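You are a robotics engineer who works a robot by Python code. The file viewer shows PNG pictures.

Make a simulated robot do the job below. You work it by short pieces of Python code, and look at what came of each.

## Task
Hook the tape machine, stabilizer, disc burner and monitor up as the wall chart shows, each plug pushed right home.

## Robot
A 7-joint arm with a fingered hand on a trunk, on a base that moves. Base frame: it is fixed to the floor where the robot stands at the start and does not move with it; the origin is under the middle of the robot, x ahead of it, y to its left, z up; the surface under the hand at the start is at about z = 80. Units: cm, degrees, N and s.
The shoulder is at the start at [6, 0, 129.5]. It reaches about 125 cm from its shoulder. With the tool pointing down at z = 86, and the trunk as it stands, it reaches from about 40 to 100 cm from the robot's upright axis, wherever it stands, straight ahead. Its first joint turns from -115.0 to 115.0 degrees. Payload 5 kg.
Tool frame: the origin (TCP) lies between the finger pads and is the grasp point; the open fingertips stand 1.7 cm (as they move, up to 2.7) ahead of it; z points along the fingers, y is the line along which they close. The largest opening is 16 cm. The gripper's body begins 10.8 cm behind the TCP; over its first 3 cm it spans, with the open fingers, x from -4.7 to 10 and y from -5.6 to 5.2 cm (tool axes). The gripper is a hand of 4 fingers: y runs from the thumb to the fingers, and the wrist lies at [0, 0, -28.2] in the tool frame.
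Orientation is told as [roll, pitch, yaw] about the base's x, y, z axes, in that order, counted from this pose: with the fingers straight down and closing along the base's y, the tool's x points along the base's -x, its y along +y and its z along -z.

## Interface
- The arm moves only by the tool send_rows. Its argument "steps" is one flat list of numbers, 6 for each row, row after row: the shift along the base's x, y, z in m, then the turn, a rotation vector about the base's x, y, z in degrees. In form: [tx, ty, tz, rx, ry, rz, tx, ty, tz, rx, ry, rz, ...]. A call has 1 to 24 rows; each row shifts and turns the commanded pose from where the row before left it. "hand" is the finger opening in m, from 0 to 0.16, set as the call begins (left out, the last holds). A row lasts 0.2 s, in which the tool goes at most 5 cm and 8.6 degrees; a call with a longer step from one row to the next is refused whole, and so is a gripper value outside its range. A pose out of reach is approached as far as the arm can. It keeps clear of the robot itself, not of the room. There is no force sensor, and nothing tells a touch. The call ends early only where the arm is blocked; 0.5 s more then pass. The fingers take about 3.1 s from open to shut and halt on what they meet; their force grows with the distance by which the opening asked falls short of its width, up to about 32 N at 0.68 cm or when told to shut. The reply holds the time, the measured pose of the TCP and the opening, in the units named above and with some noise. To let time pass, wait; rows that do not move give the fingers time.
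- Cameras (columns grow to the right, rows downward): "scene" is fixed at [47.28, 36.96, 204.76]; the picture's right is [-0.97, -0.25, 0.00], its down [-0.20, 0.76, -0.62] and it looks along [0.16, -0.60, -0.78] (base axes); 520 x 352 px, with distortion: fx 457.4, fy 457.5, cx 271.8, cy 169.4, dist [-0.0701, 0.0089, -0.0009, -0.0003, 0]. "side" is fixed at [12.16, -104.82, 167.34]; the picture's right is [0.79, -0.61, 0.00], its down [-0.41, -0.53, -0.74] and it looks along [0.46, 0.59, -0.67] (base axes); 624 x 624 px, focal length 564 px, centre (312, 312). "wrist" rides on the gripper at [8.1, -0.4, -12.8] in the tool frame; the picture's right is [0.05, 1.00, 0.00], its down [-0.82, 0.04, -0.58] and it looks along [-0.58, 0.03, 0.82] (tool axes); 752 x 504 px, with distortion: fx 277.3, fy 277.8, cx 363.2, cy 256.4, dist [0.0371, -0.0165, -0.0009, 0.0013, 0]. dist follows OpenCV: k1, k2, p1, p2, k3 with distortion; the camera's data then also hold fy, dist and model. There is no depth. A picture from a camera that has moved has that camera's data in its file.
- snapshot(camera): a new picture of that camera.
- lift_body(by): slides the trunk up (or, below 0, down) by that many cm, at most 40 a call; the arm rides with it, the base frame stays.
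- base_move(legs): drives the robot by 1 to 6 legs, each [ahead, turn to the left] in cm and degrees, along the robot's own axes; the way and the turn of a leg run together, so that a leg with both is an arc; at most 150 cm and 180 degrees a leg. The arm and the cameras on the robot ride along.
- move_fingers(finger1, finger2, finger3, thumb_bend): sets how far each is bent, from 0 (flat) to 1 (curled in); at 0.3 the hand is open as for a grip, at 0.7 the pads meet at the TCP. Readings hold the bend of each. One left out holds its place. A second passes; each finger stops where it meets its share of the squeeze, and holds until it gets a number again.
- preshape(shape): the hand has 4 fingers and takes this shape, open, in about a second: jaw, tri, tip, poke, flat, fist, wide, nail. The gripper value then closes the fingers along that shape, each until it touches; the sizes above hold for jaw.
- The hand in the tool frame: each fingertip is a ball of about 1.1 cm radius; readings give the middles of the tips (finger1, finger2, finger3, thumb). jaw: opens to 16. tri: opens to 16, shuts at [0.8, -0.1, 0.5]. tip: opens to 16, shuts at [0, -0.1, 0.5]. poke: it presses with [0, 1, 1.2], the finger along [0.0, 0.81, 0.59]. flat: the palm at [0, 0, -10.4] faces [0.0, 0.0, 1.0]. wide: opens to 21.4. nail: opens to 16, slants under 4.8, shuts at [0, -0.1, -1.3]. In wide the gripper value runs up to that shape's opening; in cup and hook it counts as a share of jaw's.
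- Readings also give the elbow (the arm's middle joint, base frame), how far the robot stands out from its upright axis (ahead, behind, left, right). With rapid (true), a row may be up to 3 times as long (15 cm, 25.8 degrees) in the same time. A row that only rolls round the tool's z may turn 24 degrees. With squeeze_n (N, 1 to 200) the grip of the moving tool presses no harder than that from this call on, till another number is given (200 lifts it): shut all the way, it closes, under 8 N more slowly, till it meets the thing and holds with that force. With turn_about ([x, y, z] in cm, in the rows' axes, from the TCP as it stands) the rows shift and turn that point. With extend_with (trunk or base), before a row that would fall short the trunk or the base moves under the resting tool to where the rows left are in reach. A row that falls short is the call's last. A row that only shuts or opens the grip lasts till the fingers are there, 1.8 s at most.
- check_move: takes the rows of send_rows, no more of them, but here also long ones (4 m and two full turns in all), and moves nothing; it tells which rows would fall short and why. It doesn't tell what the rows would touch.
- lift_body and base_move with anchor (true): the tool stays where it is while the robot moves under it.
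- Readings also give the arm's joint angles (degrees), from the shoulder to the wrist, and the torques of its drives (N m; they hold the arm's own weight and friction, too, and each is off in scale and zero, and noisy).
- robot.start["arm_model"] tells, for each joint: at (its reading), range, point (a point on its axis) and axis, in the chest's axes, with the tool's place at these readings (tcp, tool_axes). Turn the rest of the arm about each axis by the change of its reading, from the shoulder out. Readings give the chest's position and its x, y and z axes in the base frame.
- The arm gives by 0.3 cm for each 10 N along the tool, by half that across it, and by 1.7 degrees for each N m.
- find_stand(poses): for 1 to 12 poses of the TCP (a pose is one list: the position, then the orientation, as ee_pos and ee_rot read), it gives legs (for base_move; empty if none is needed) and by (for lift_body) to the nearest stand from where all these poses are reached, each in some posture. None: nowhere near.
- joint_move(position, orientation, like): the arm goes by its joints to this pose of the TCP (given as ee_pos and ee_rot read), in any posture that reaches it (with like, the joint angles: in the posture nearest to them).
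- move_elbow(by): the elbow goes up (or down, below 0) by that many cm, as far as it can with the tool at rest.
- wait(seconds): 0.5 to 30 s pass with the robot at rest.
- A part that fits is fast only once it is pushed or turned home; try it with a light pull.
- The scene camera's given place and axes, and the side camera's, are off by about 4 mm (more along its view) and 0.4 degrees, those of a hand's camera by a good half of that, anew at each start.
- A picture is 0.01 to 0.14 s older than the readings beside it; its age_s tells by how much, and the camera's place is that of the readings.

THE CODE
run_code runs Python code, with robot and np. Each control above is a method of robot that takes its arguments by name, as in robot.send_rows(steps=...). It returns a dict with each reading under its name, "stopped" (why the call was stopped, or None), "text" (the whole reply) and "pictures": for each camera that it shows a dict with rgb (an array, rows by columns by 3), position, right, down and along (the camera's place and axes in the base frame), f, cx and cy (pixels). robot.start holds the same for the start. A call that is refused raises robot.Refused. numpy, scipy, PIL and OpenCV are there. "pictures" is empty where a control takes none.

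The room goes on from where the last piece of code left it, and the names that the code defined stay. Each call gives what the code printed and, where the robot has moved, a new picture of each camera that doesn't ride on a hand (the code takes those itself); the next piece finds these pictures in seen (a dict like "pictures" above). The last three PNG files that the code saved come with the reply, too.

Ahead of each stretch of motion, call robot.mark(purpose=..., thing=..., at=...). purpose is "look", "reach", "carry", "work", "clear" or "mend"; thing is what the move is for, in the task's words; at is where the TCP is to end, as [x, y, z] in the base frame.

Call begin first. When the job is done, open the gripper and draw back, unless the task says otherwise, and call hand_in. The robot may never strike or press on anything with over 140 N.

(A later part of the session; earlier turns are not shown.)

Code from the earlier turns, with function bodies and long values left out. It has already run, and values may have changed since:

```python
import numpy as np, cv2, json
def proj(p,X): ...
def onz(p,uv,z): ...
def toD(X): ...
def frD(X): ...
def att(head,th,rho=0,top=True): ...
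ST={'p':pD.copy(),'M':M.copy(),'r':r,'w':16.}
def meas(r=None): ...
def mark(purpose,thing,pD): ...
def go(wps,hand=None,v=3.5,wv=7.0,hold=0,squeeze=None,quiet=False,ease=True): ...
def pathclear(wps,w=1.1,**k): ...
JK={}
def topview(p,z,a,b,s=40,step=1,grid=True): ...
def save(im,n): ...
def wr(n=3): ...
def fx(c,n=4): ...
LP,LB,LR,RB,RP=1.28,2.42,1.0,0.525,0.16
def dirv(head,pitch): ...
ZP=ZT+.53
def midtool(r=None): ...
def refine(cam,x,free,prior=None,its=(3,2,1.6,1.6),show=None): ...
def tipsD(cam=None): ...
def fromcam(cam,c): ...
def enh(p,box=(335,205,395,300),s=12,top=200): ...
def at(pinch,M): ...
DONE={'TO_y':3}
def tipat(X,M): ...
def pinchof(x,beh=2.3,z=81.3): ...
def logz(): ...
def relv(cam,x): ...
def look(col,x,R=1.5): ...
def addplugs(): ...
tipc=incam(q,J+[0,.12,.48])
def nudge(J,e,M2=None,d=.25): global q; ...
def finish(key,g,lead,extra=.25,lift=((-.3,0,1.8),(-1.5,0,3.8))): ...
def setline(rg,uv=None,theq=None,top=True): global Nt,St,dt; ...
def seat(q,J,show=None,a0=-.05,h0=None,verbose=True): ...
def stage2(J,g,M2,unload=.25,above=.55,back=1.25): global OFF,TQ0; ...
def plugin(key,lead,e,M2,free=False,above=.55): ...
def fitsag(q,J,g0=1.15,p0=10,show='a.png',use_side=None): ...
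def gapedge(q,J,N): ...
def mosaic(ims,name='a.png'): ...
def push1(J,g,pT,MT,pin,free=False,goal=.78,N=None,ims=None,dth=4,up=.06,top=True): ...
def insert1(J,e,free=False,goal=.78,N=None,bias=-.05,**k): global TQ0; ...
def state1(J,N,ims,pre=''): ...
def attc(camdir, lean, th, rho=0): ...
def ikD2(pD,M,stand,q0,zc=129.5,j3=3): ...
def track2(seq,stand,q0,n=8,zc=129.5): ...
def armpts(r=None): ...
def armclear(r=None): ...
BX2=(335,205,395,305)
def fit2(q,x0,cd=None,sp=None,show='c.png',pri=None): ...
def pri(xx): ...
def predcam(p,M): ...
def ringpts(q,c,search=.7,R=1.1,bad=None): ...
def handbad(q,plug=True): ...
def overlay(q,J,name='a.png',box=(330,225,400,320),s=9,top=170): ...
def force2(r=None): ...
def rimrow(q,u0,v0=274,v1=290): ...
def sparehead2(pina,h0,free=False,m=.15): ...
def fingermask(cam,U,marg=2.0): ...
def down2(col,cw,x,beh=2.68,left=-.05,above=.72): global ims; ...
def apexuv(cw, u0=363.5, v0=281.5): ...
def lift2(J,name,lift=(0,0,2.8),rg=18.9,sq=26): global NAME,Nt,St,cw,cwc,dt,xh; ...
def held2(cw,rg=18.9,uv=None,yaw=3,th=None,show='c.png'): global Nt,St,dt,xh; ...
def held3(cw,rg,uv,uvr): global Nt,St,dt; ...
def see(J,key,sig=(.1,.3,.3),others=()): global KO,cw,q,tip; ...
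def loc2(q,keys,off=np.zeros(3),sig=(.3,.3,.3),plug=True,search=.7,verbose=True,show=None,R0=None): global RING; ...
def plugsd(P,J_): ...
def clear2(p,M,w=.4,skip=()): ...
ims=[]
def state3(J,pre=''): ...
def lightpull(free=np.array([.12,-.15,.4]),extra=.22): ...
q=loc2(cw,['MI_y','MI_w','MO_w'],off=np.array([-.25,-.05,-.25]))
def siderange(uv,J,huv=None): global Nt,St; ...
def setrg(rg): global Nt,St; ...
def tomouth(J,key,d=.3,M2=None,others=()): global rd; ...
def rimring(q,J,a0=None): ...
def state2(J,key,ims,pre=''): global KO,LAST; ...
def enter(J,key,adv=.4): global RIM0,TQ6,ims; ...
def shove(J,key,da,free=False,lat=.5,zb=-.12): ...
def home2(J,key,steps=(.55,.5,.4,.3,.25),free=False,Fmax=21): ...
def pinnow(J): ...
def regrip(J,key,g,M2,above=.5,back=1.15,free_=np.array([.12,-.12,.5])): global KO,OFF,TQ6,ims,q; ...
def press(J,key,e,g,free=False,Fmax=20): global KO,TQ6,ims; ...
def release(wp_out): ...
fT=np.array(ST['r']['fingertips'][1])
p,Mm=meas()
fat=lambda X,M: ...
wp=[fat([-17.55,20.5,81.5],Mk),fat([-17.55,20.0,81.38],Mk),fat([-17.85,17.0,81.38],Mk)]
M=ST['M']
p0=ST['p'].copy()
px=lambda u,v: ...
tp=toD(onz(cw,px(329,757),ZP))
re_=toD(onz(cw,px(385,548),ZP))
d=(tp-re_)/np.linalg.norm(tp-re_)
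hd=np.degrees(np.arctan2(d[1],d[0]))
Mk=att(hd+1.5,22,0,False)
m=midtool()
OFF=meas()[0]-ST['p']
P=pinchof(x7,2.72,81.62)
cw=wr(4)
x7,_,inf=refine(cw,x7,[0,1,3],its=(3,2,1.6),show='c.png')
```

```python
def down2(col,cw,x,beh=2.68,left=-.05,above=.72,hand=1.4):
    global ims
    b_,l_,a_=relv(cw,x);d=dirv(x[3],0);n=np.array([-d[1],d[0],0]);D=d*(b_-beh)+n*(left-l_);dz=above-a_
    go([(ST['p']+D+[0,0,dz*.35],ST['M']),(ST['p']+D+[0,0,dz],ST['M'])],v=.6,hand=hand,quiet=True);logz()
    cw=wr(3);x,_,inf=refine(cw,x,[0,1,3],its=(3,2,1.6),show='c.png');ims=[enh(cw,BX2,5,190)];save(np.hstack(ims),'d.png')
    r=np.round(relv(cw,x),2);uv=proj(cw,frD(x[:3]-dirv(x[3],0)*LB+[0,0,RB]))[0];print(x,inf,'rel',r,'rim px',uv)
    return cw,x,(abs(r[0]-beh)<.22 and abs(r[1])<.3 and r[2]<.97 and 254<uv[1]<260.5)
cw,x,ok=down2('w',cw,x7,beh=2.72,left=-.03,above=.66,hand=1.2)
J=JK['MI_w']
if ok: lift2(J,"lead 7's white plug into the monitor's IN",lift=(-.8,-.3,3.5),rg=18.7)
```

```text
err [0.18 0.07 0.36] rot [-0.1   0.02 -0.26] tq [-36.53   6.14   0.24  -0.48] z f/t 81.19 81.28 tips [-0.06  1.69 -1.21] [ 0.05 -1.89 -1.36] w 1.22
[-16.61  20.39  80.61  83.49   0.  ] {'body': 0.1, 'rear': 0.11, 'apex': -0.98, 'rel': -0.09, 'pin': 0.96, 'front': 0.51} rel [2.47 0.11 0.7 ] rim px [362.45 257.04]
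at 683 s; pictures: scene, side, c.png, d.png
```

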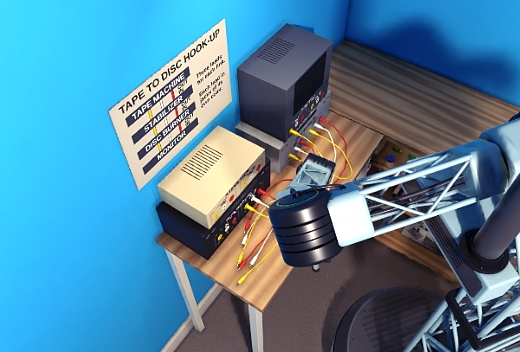

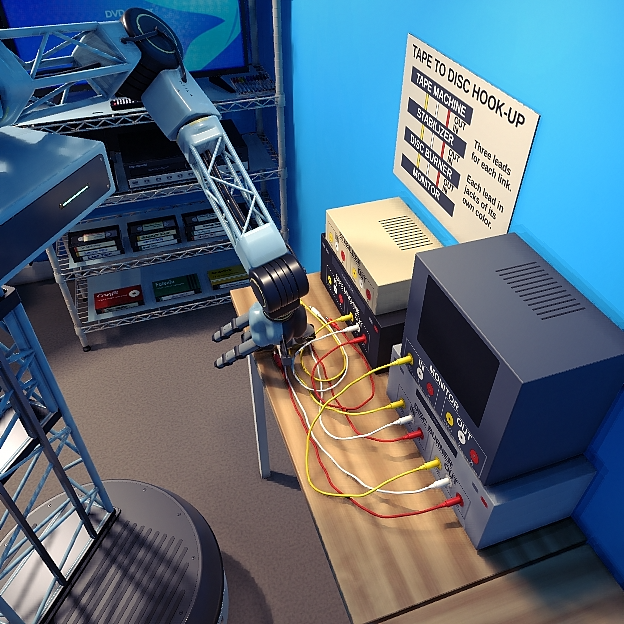

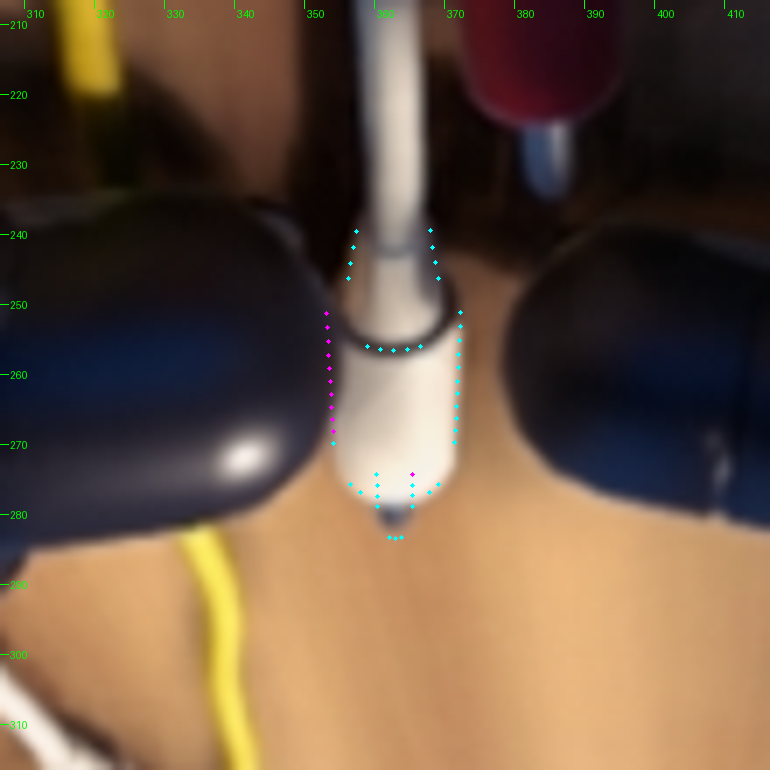

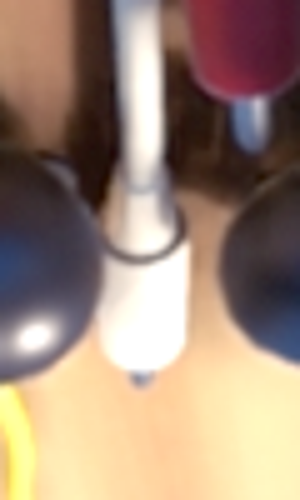

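```python
lift2(J,"lead 7's white plug into the monitor's IN",lift=(-.6,0,3.5),rg=18.6)
```

```text
err [ 0.23 -0.19  0.46] rot [-0.23 -0.15 -0.34] tq [-36.11   5.33  -0.07  -0.55] z f/t 81.14 81.43 tips [-0.04  1.1  -1.06] [-0.04 -1.49 -1.37] w 0.13
bend [0.02, 0.74, 0.04, 0.85]
err [ 0.19 -0.16  0.47] rot [-0.08  0.11 -0.33] tq [-38.15   5.22   0.42  -0.7 ] z f/t 84.57 84.85 tips [ 0.04  1.15 -1.01] [-0.01 -1.53 -1.29] w 12.63
pin centre [364.1 277.1] contrast 73
held [-17.19  20.45  83.78  83.05  -3.  ] sd [0.01 0.03 0.02 0.35 0.47] {'rear': -0.0, 'apex': -0.24, 'rel': -0.7, 'pin': 0.23, 'front': 1.26} 
 St [-2.08  0.    0.65] dt [-0.91  0.04  0.42] behind 2.67 above 0.75 theq 24.9 yaw 2.5
tip range 18.61 [[364.02 278.11]]
at 688 s; pictures: scene, side, d.png, c.png
```

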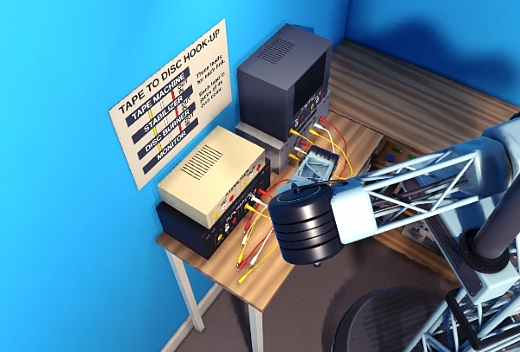

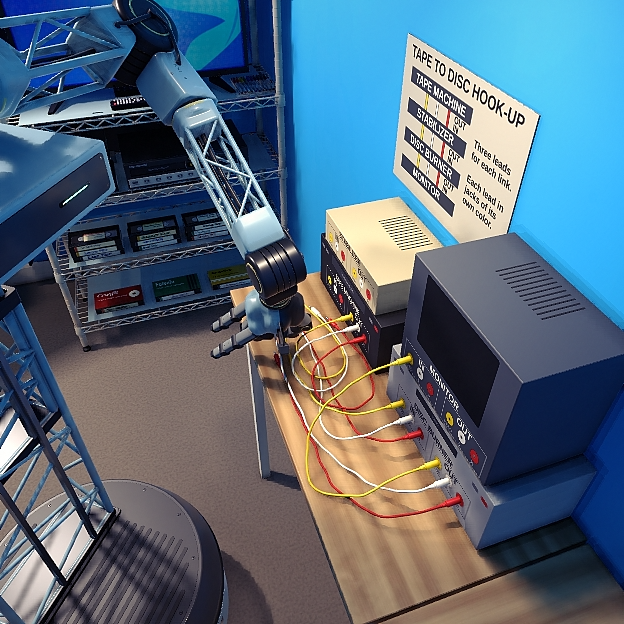

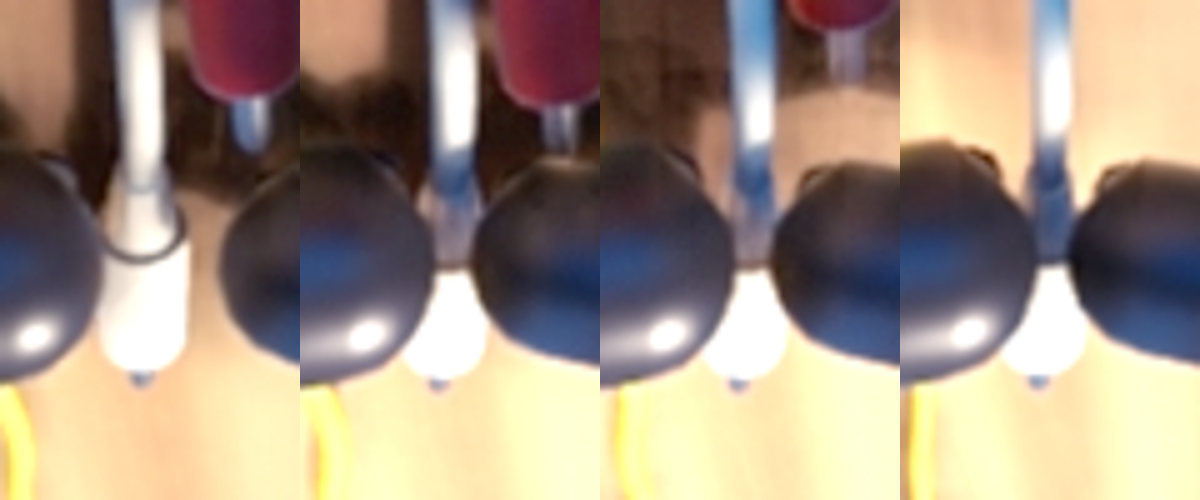

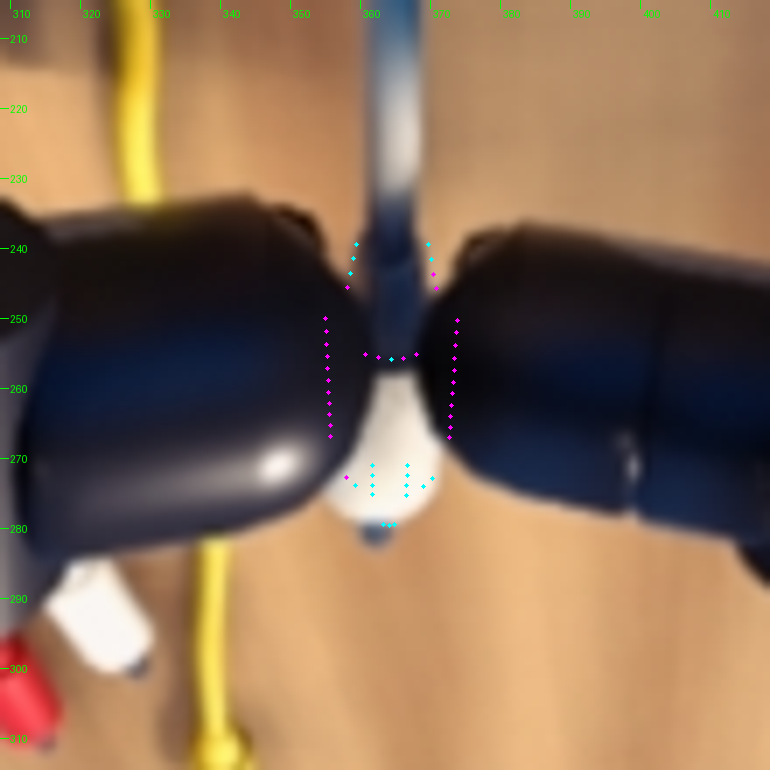

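```python
held3(cw,18.55,(362.1,280.5),(364.4,238.0))
OFF=np.array([-.3,-.15,.4]);Mi=att(0,22,6,False)
wp=[at([-20,14,93],att(68,22,2,False)),at([-18,1,100],att(36,22,4,False)),at([-12,-9.5,100],att(8,22,6,False)),tipat(J+[-3.2,0,.25],Mi)]
print(pathclear([(p+OFF,M) for p,M in wp],w=.35))
go(wp,v=3,wv=6);armclear()
KO=np.array([-.4,0,-.15]);see(J,'MI_w',sig=(.3,.3,.3),others=('MI_r','MO_w','MO_r','MO_y'));save(enh(q,(100,130,700,420),2,190),'c.png')
```

```text
tip range 18.55 [[362.04 281.64]]
behind 2.68 above 0.73 side 0.05 theq 21.8 yaw 1.1
(15, [('f2/MI_y', 3.2), ('thumb/table', 4.7), ('f2/table', 4.7), ('f3/mon', 4.7), ('thumb/MI_y', 4.8), ('thumb/mon', 6.1)])
t 692.2 tcp [ -6.62 -11.77  96.63] err [ 0.23 -0.19  0.44] rot err [ 0.31  0.06 -0.25] w 12.45 stop None
  q [-65.5, 79.8, -54.5, 121.2, -55.7, -64.3, -14.7] tq [-0.68, -39.6, -13.64, 0.99, 0.91, -0.49, 0.03] 
  tips [[3.01, 12.08, -1.14], [0.04, 1.15, -1.01], [-3.02, 12.25, -1.21], [-0.01, -1.53, -1.29]] bend [0.03, 0.74, 0.03, 0.85]
elbow [-19.03  22.64 149.86] wrist [-17.17 -14.59 122.63] j6 pt [-17.19 -14.58 122.63] j5 pt [-15.48  10.87 140.82] {'mon': 8.7, 'stab': 23.5, 'wall': 33.5}
rings [('MI_w', 63, 1.06, 219), ('MI_r', 51, 1.058, 120), ('MO_w', 19, 1.058, 71), ('MO_r', 72, 1.056, 73)] off [-0.47 -0.17 -0.07] rms 0.19
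to hole [ 2.99  0.21 -0.24]
side px per cm z [ 0.77 -4.04]
at 692 s; pictures: scene, side, a.png, b.png, c.png
```

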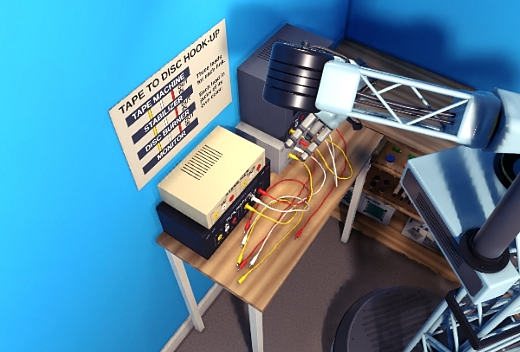

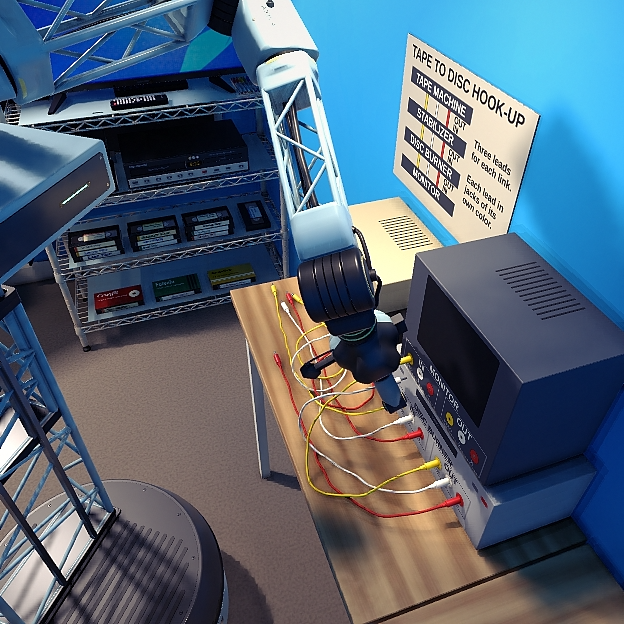

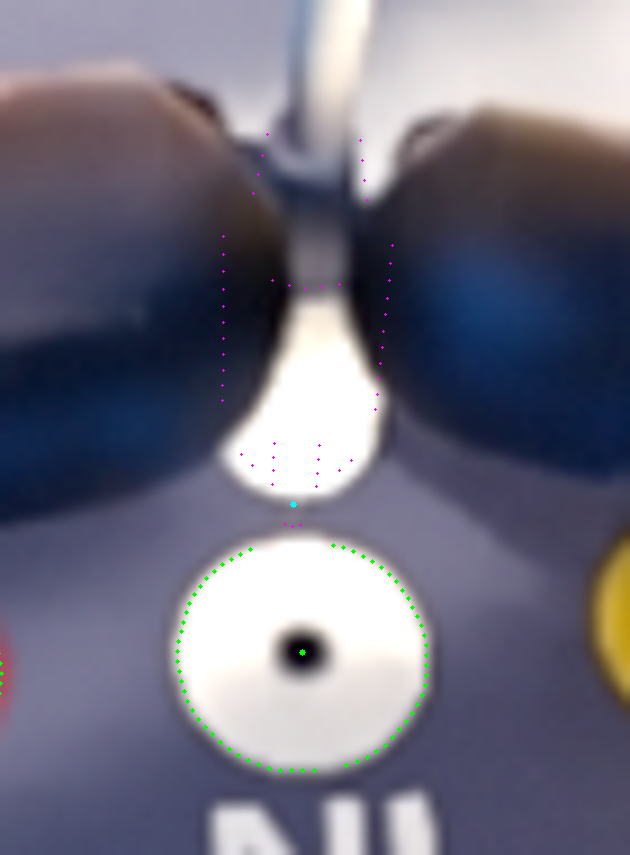

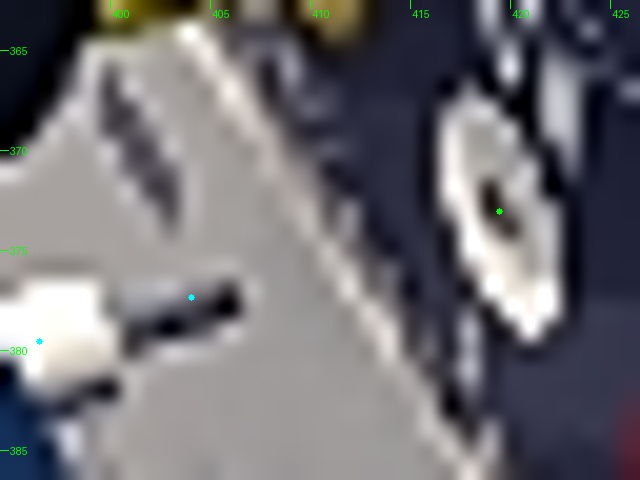

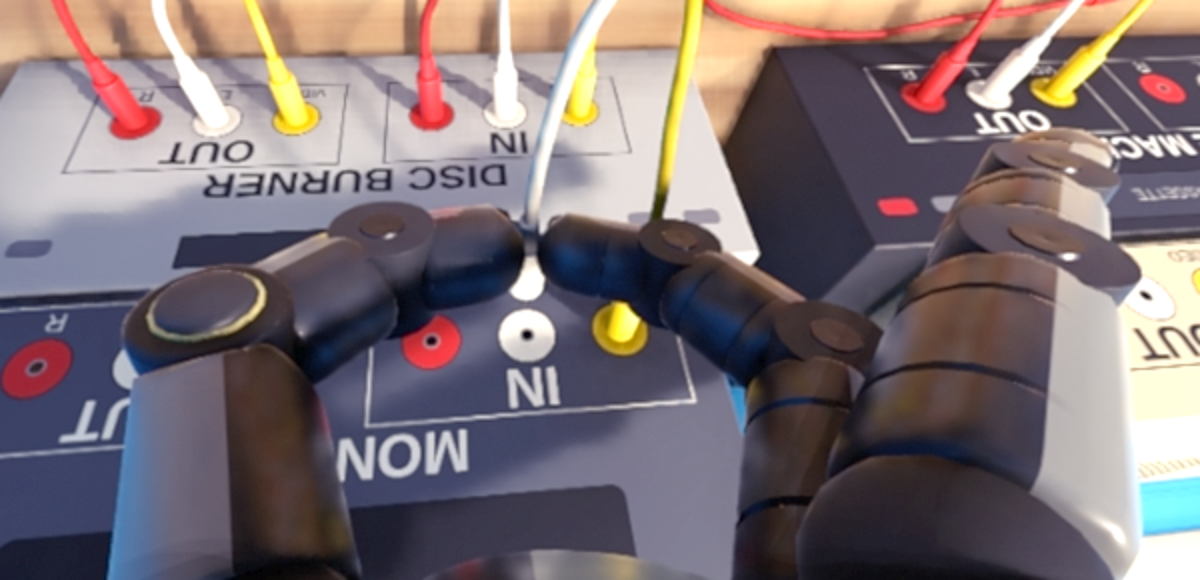

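```python
rg=siderange((406.5,377.3),J,(419.4,373.0));held3(cw,rg,(362.1,280.5),(364.4,238.0));print(J-fromcam(q,tipc))
M2=att(-.5,21.5,6,False);print(clear2(tipat(J+[.8,0,0],M2)[0]+OFF,M2,.4))
tomouth(J,'MI_w',M2=M2,d=.35)
```

```text
range 19.13 miss 0.13 px
tip range 19.13 [[362.04 281.66]]
behind 3.17 above 1.11 side 0.06 theq 20.4 yaw 1.0
[2.48 0.17 0.02]
[('f2/MI_y', 0.81), ('f3/mon', 1.53), ('lug/mon', 2.53), ('f2/mon', 2.65)]
rings [('MI_w', 37, 1.048, 143)] off [-0.47  0.01 -0.2 ] rms 0.23
to hole [ 0.43 -0.04 -0.22]
side px per cm z [ 0.77 -4.04]
at 694 s; pictures: scene, side, a.png, b.png
```

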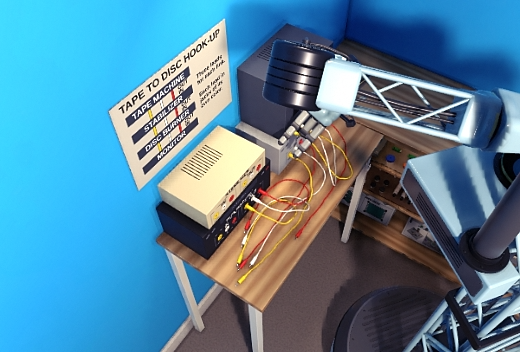

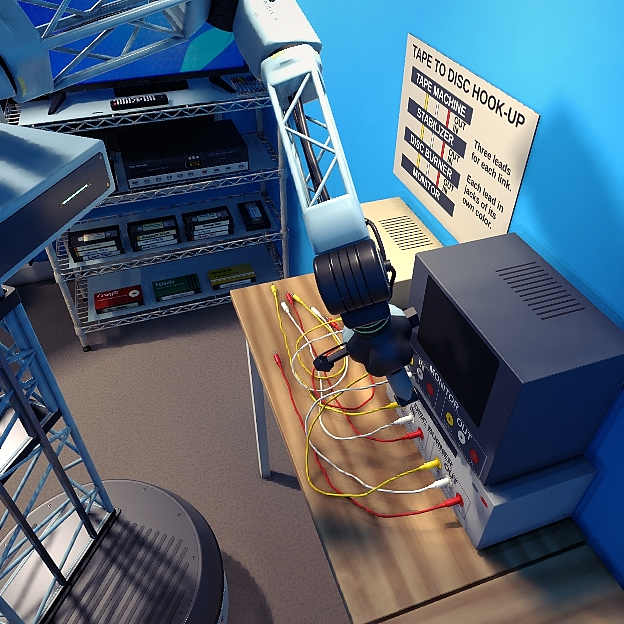

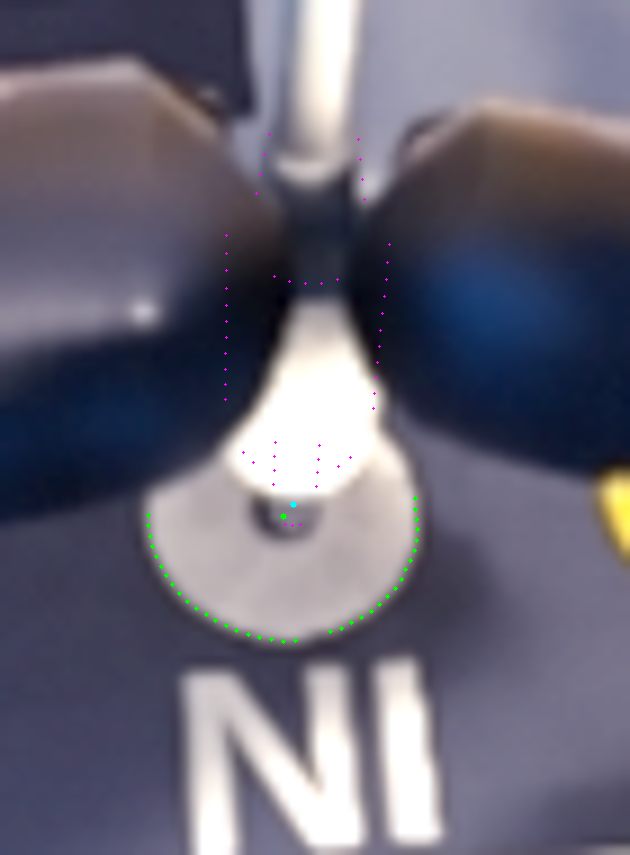

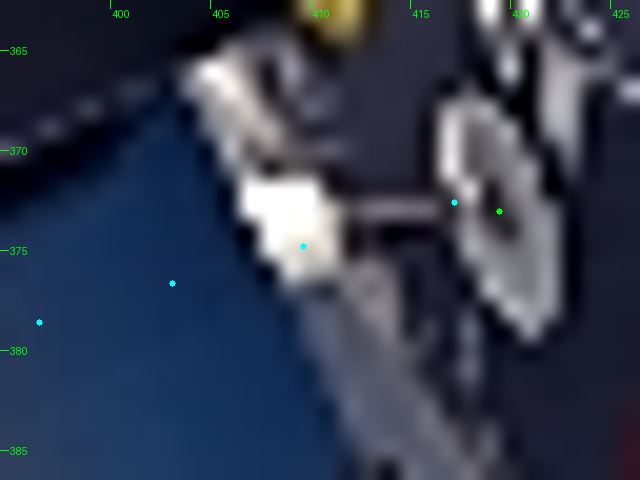

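```python
held3(cw,18.98,(362.1,280.5),(364.4,238.0))
r_=enter(J,'MI_w',adv=.45)
if r_[5]<1.15 and r_[7]<2.2: ok=home2(J,'MI_w',steps=(.4,.4,.4,.3,.25),free=True);print(ok)
```

```text
tip range 18.98 [[362.04 281.65]]
behind 3.05 above 1.01 side 0.06 theq 20.8 yaw 1.0
e [ 0.72 -0.03 -0.29] rim 279.55170411719064
in F [ 3.5 -0.8  0.9] t7 -0.04 pinch [-3.92 -0.17  0.89] nail [-0.01 -0.11] sep 2.68 slip -0.5px gap vis 0.68 kin 0.86 (138 56) [30]
push 0.40 h-0.5 F [11.1 -0.5  0.7] t7 -0.02 pinch [-3.8  -0.29  1.13] nail [-0.13  0.13] sep 2.68 slip -0.2px gap vis 0.41 kin 0.74 (110 53) []
push 0.40 h-0.5 F [13.  -0.5 -3.1] t7 0.01 pinch [-3.49 -0.35  1.05] nail [-0.18 -0.02] sep 2.68 slip -0.1px gap vis 0.23 kin 0.43 (91 52) []
push 0.40 h-0.5 F [17.7  1.8 -3.4] t7 0.05 pinch [-3.42 -0.4   1.1 ] nail [-0.23  0.03] sep 2.68 slip 0.2px gap vis -0.05 kin 0.36 (63 52) []
push 0.30 h-0.5 F [20.3  1.9 -5.3] t7 0.06 pinch [-3.1  -0.24  1.08] nail [-0.07  0.01] sep 2.68 slip 0.3px gap vis -0.13 kin 0.05 (100 57) []
push 0.25 h-0.5 F [27.9  0.3 -6. ] t7 0.04 pinch [-3.07 -0.24  1.07] nail [-0.07 -0.  ] sep 2.68 slip 0.3px gap vis -0.07 kin 0.02 (95 51) []
True
at 701 s; pictures: scene, side, a.png
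```

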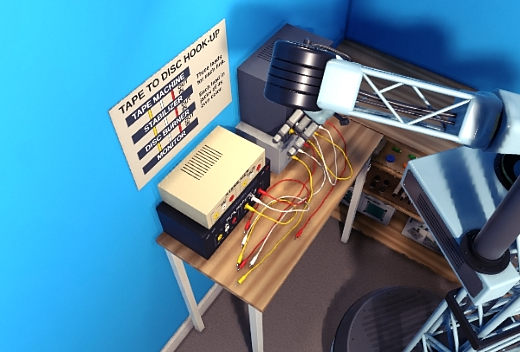

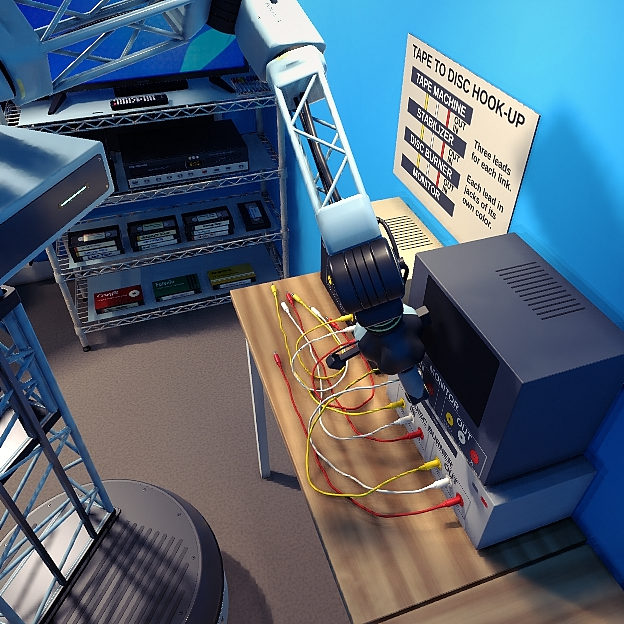

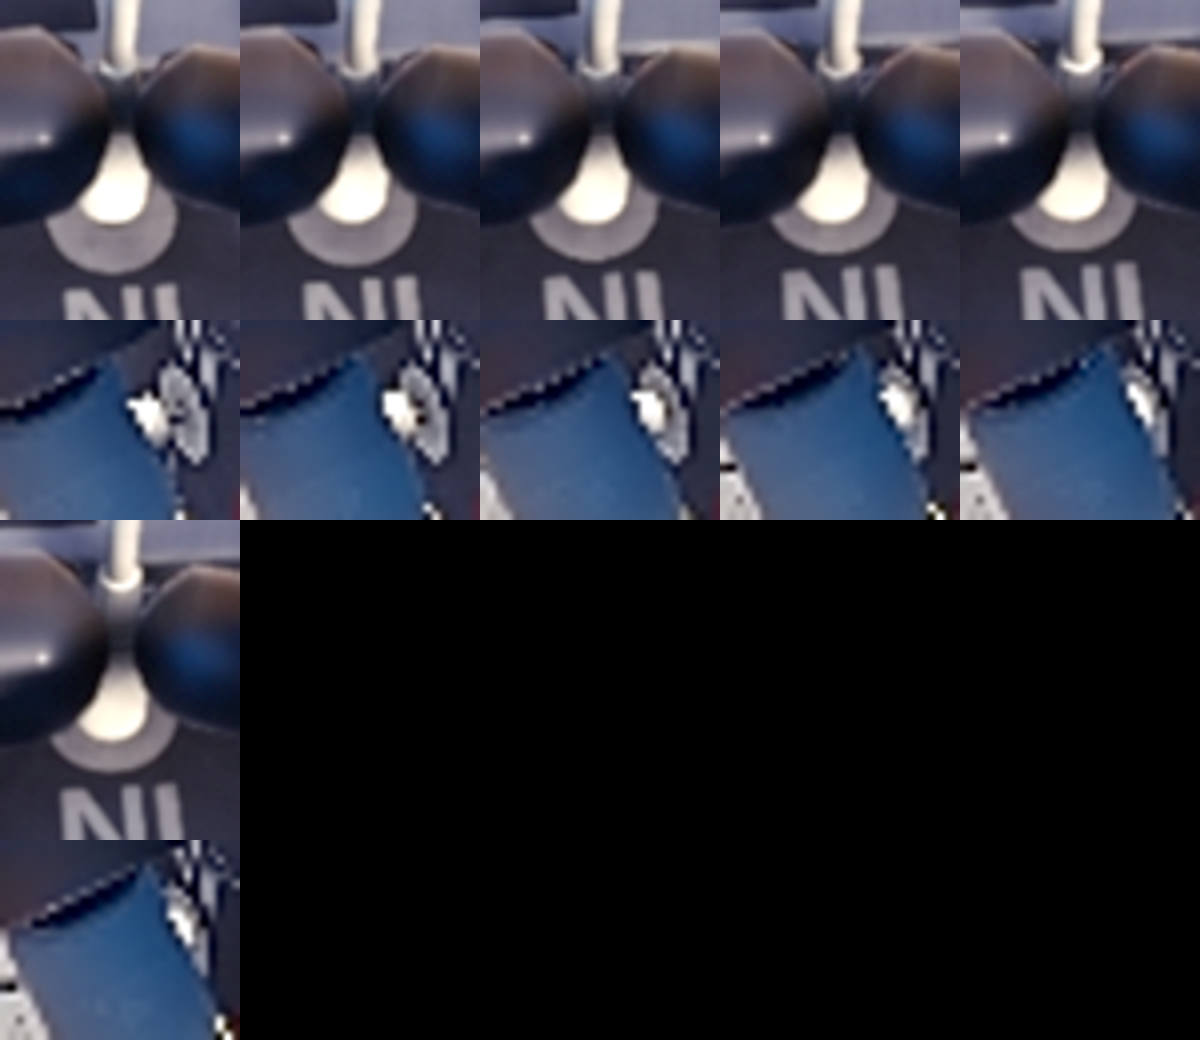

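```python
lightpull(np.array([.15,-.12,.45]));r_=state2(J,'MI_w',ims,'pull');mosaic(ims[-3:])
cs=fx('scene',10);cd=fx('side',10)
save(np.vstack([topview(c_,ZP,(-25,-6),(0,30),s=30,step=2) for c_ in (cs,cd)]),'b.png')
```

```text
pull F [-1.7  1.4 -4. ] t7 -0.04 pinch [-3.18 -0.19  0.99] nail [-0.01 -0.08] sep 2.68 slip 0.4px gap vis -0.10 kin 0.12 (104 56) []
at 702 s; pictures: scene, side, a.png, b.png
```

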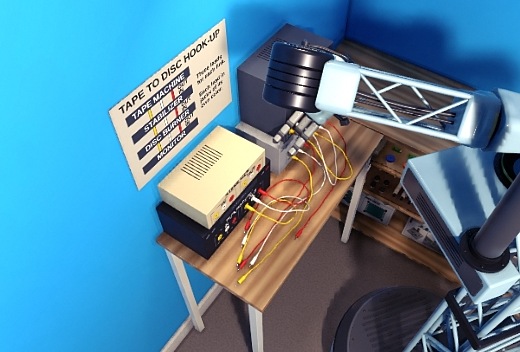

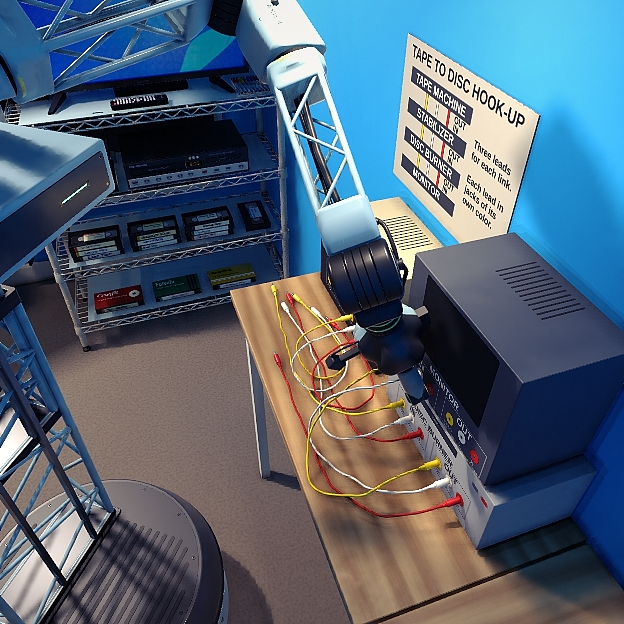

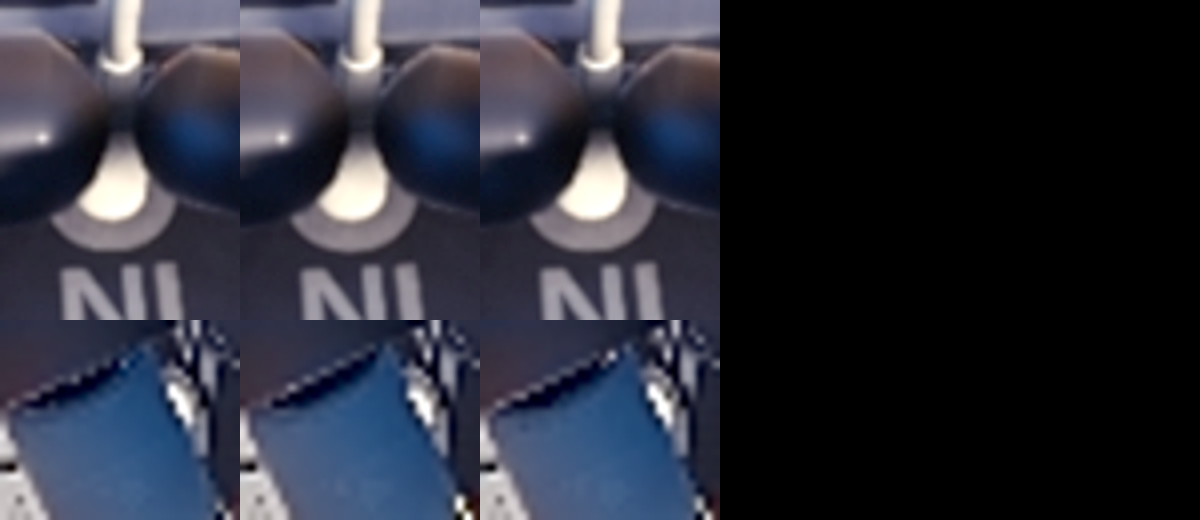

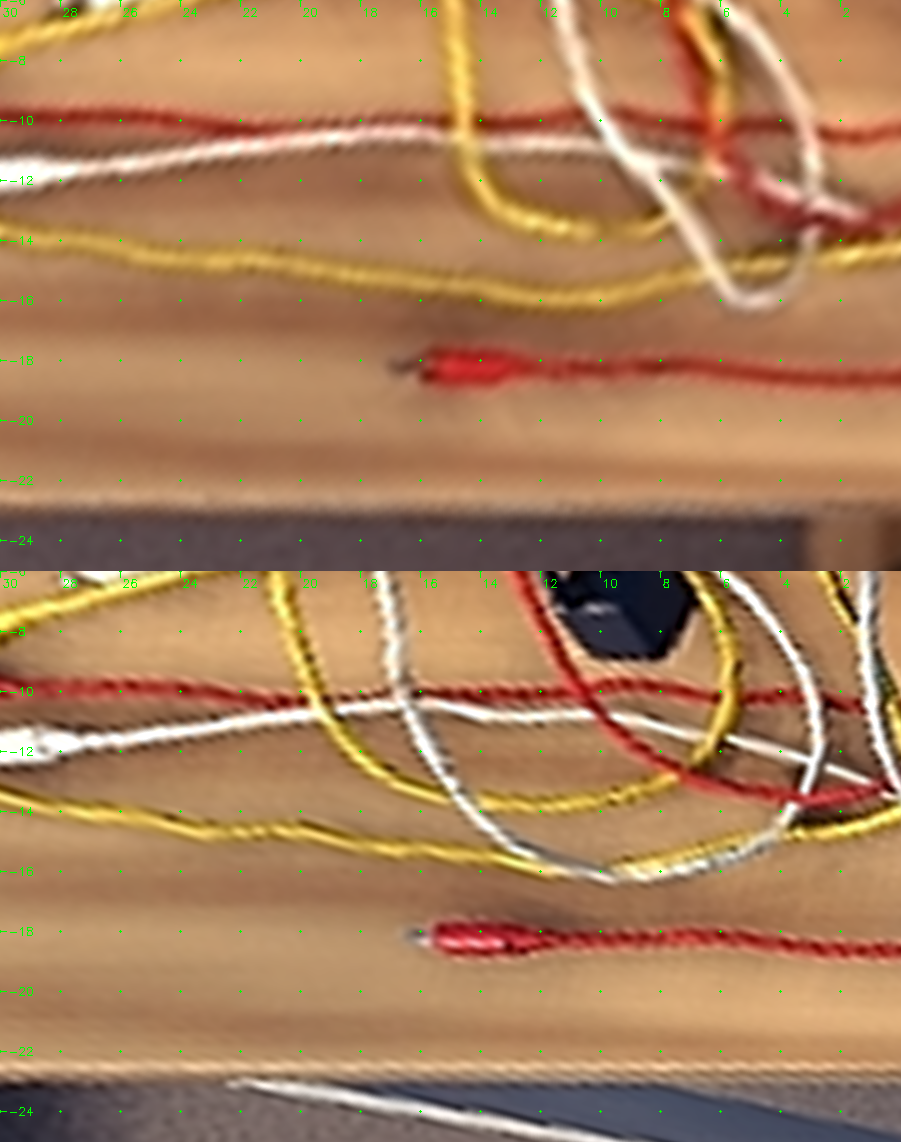

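```python
go([(ST['p']+[-.15,0,0],ST['M'])],v=.3,quiet=True);r_=state2(J,'MI_w',ims,'pull');mosaic(ims[-3:])
assert r_[5]<.1
DONE['MI_w']=7;addplugs()
OFF=np.array([.2,-.12,.45]);M=ST['M'];p0=ST['p'].copy()
x8=np.array([-18.2,15.6,ZP,90,0]);Mk=att(90,22,0,False);P=pinchof(x8,2.85,81.45)
w1=[(p0+[-.3,0,1.9],M),(p0+[-3,.6,4],att(6,23,6,False))]
wp=[at([-14,2,101.5],att(42,22,4,False)),at([-19,12,93],att(80,22,1,False)),at(P+[0,0,4],Mk),at(P+[0,0,1.3],Mk)]
print(pathclear([(p+OFF+[-.4,0,-.15],M_) for p,M_ in w1+wp],w=1.5))
release(w1)
mark('reach',"lead 8's other red plug",at(P,Mk)[0]);go(wp,v=4,wv=7,hand=1.4);armclear()
cw,x=look('r',x8);save(enh(cw,(260,110,460,290),4,200),'b.png')
```

```text
pull F [-7.6  3.9 -4.3] t7 -0.16 pinch [-3.21 -0.17  0.97] nail [ 0.  -0.1] sep 2.68 slip 0.4px gap vis -0.07 kin 0.15 (102 54) []
(18, [('thumb/MI_w', 0.4), ('f2/MI_y', 0.9), ('f2/MI_w', 1.1), ('thumb/table', 1.2), ('f2/table', 1.2), ('f3/mon', 1.3)])
t 708.9 tcp [-18.35  13.26  81.5 ] err [ 0.22 -0.08  0.36] rot err [ 0.2   0.09 -0.15] w 1.4 stop None
  q [-87.1, 96.4, -47.4, 115.7, -57.2, -77.8, -79.7] tq [-0.52, -37.25, -12.39, 5.68, 0.18, -0.67, -0.04] 
  tips [[2.94, 12.48, -1.52], [-0.02, 1.6, -1.17], [-2.97, 12.46, -1.52], [-0.03, -1.92, -1.41]] bend [0.01, 0.72, 0.01, 0.58]
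elbow [-30.13  38.03 135.  ] wrist [-18.34   2.6  107.61] j6 pt [-18.36   2.7  107.73] j5 pt [-23.78  28.14 125.21] {'mon': 13.4, 'stab': 12.6, 'wall': 37.4}
plug r [-18.31  15.4   80.61  88.84   0.  ] score 0.78 {'body': -0.3, 'rear': -0.05, 'apex': -0.67, 'rel': 0.41, 'pin': 0.12, 'front': 0.3}
rel (behind,left,above) [2.65 0.03 2.21]
at 709 s; pictures: scene, side, a.png, c.png, b.png
```

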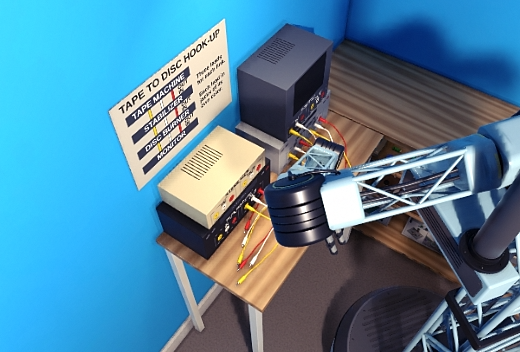

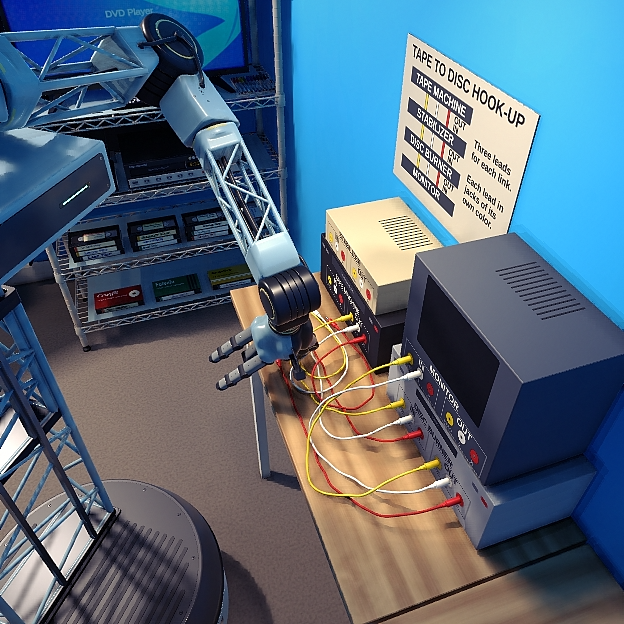

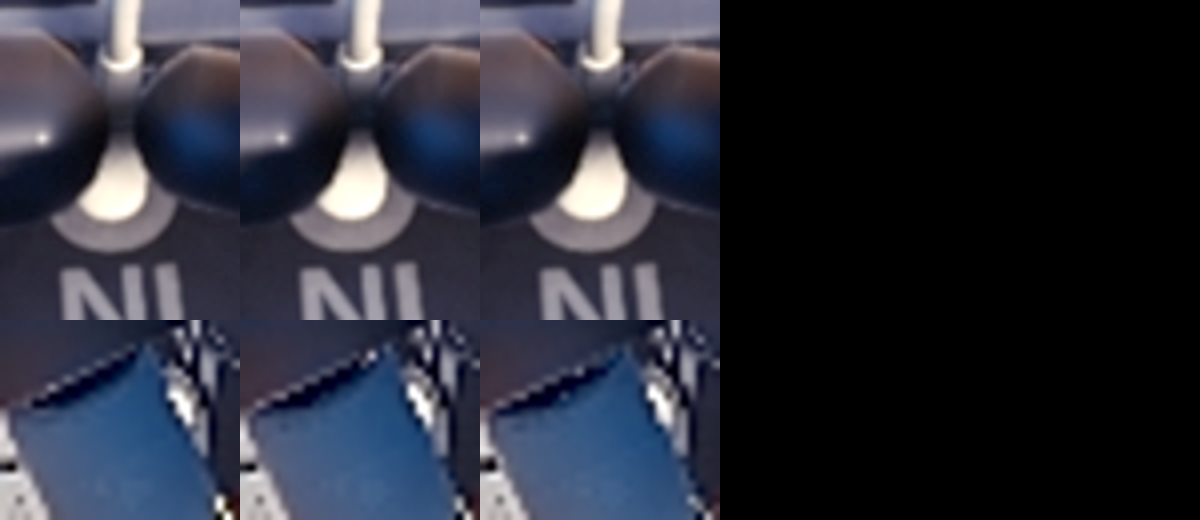

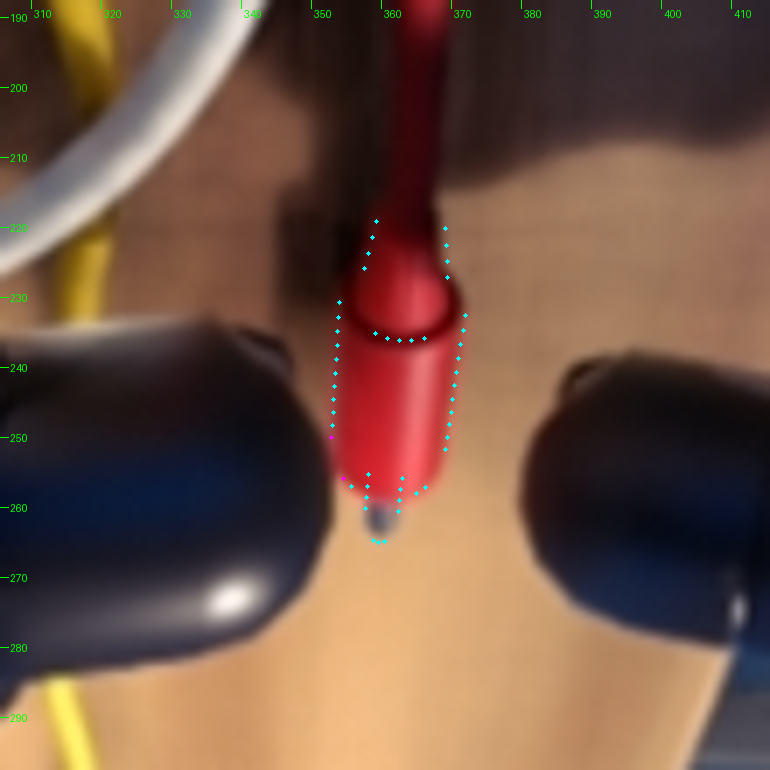

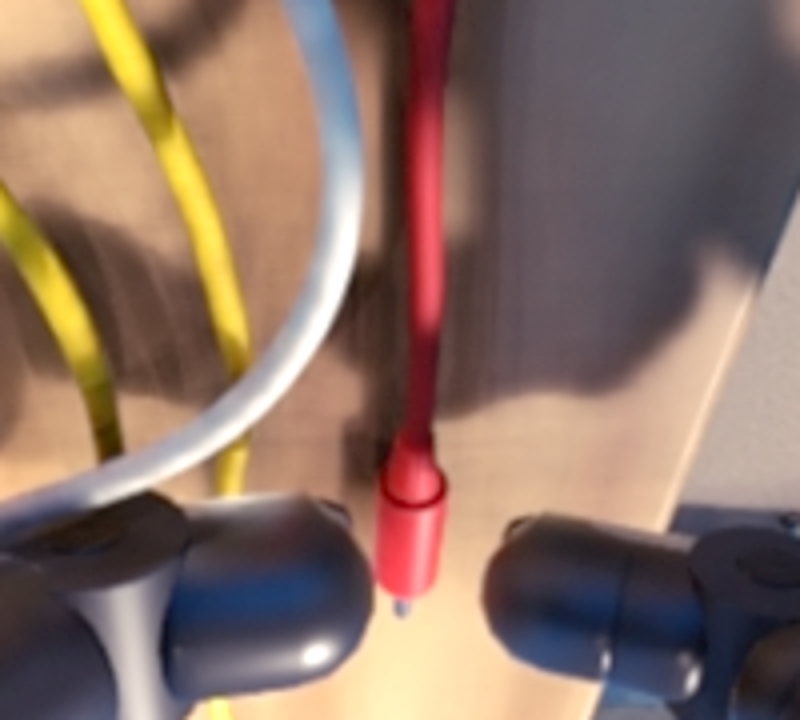

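```python
cw,x,ok=down2('r',cw,x,beh=2.88,left=-.03,above=.66,hand=1.3)
J=JK['MI_r']
```

```text
err [ 0.25 -0.08  0.58] rot [-0.   -0.09 -0.33] tq [-37.64   5.94   0.17  -0.7 ] z f/t 81.26 81.49 tips [-0.02  1.6  -1.17] [-0.03 -1.92 -1.41] w 1.26
[-18.2   15.41  80.61  89.04   0.  ] {'body': 0.2, 'rear': -0.05, 'apex': -0.64, 'rel': 0.1, 'pin': 0.15, 'front': 0.3} rel [ 2.75 -0.01  0.78] rim px [363.13 258.86]
at 711 s; pictures: scene, side, c.png, d.png
```

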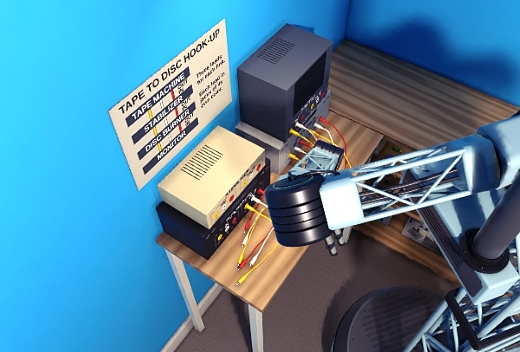

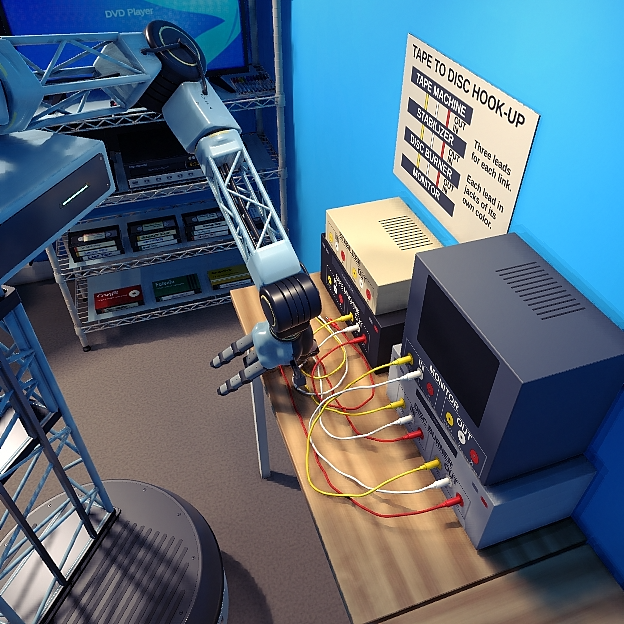

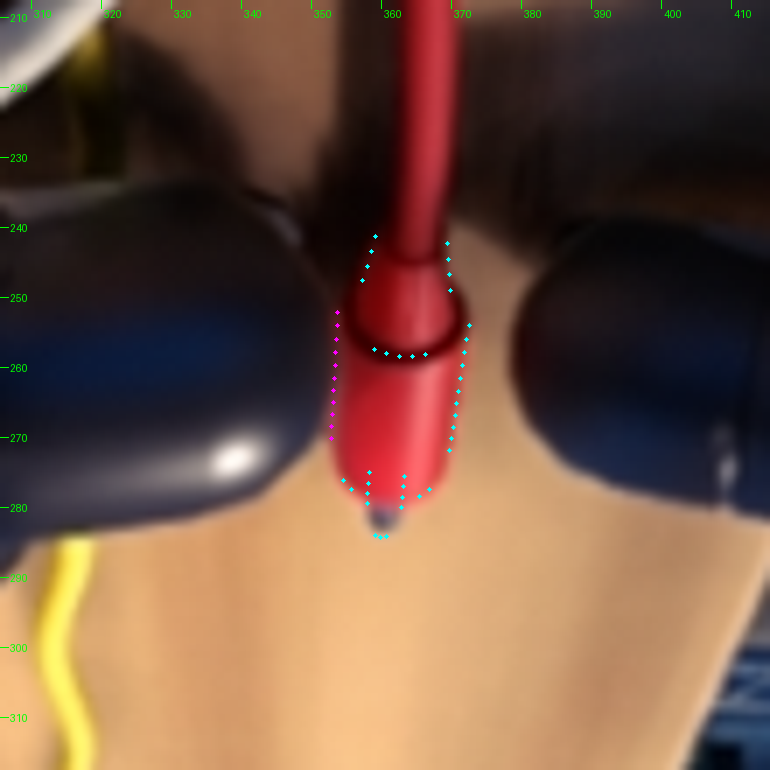

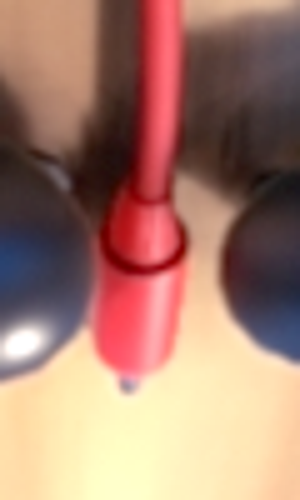

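```python
go([(ST['p']+[.05,-.17,-.03],ST['M'])],v=.3,quiet=True);ims=[enh(wr(2),BX2,5,190)]
lift2(J,"lead 8's red plug into the monitor's IN",lift=(-.8,0,3.5),rg=18.9)
```

```text
err [ 0.21 -0.13  0.62] rot [-0.    0.   -0.19] tq [-36.45   6.11   0.11  -0.48] z f/t 81.21 81.51 tips [-0.04  1.09 -1.1 ] [-0.04 -1.49 -1.42] w 0.14
bend [0.03, 0.74, 0.02, 0.85]
err [ 0.2  -0.05  0.55] rot [-0.    0.   -0.29] tq [-37.88   6.16   0.24  -0.79] z f/t 84.64 84.85 tips [-0.04  1.09 -1.1 ] [ 0.01 -1.53 -1.34] w 12.61
pin centre [362.3 281.7] contrast 79
held [-19.06  15.53  83.97  89.85  -1.66] sd [0.01 0.03 0.02 0.55 0.75] {'rear': 0.94, 'apex': -0.19, 'rel': -0.1, 'pin': 0.4, 'front': 0.3} 
 St [-2.51 -0.1   0.7 ] dt [-0.92  0.    0.4 ] behind 3.05 above 0.76 theq 23.6 yaw 0.2
tip range 18.90 [[361.45 282.72]]
at 716 s; pictures: scene, side, d.png, c.png
```

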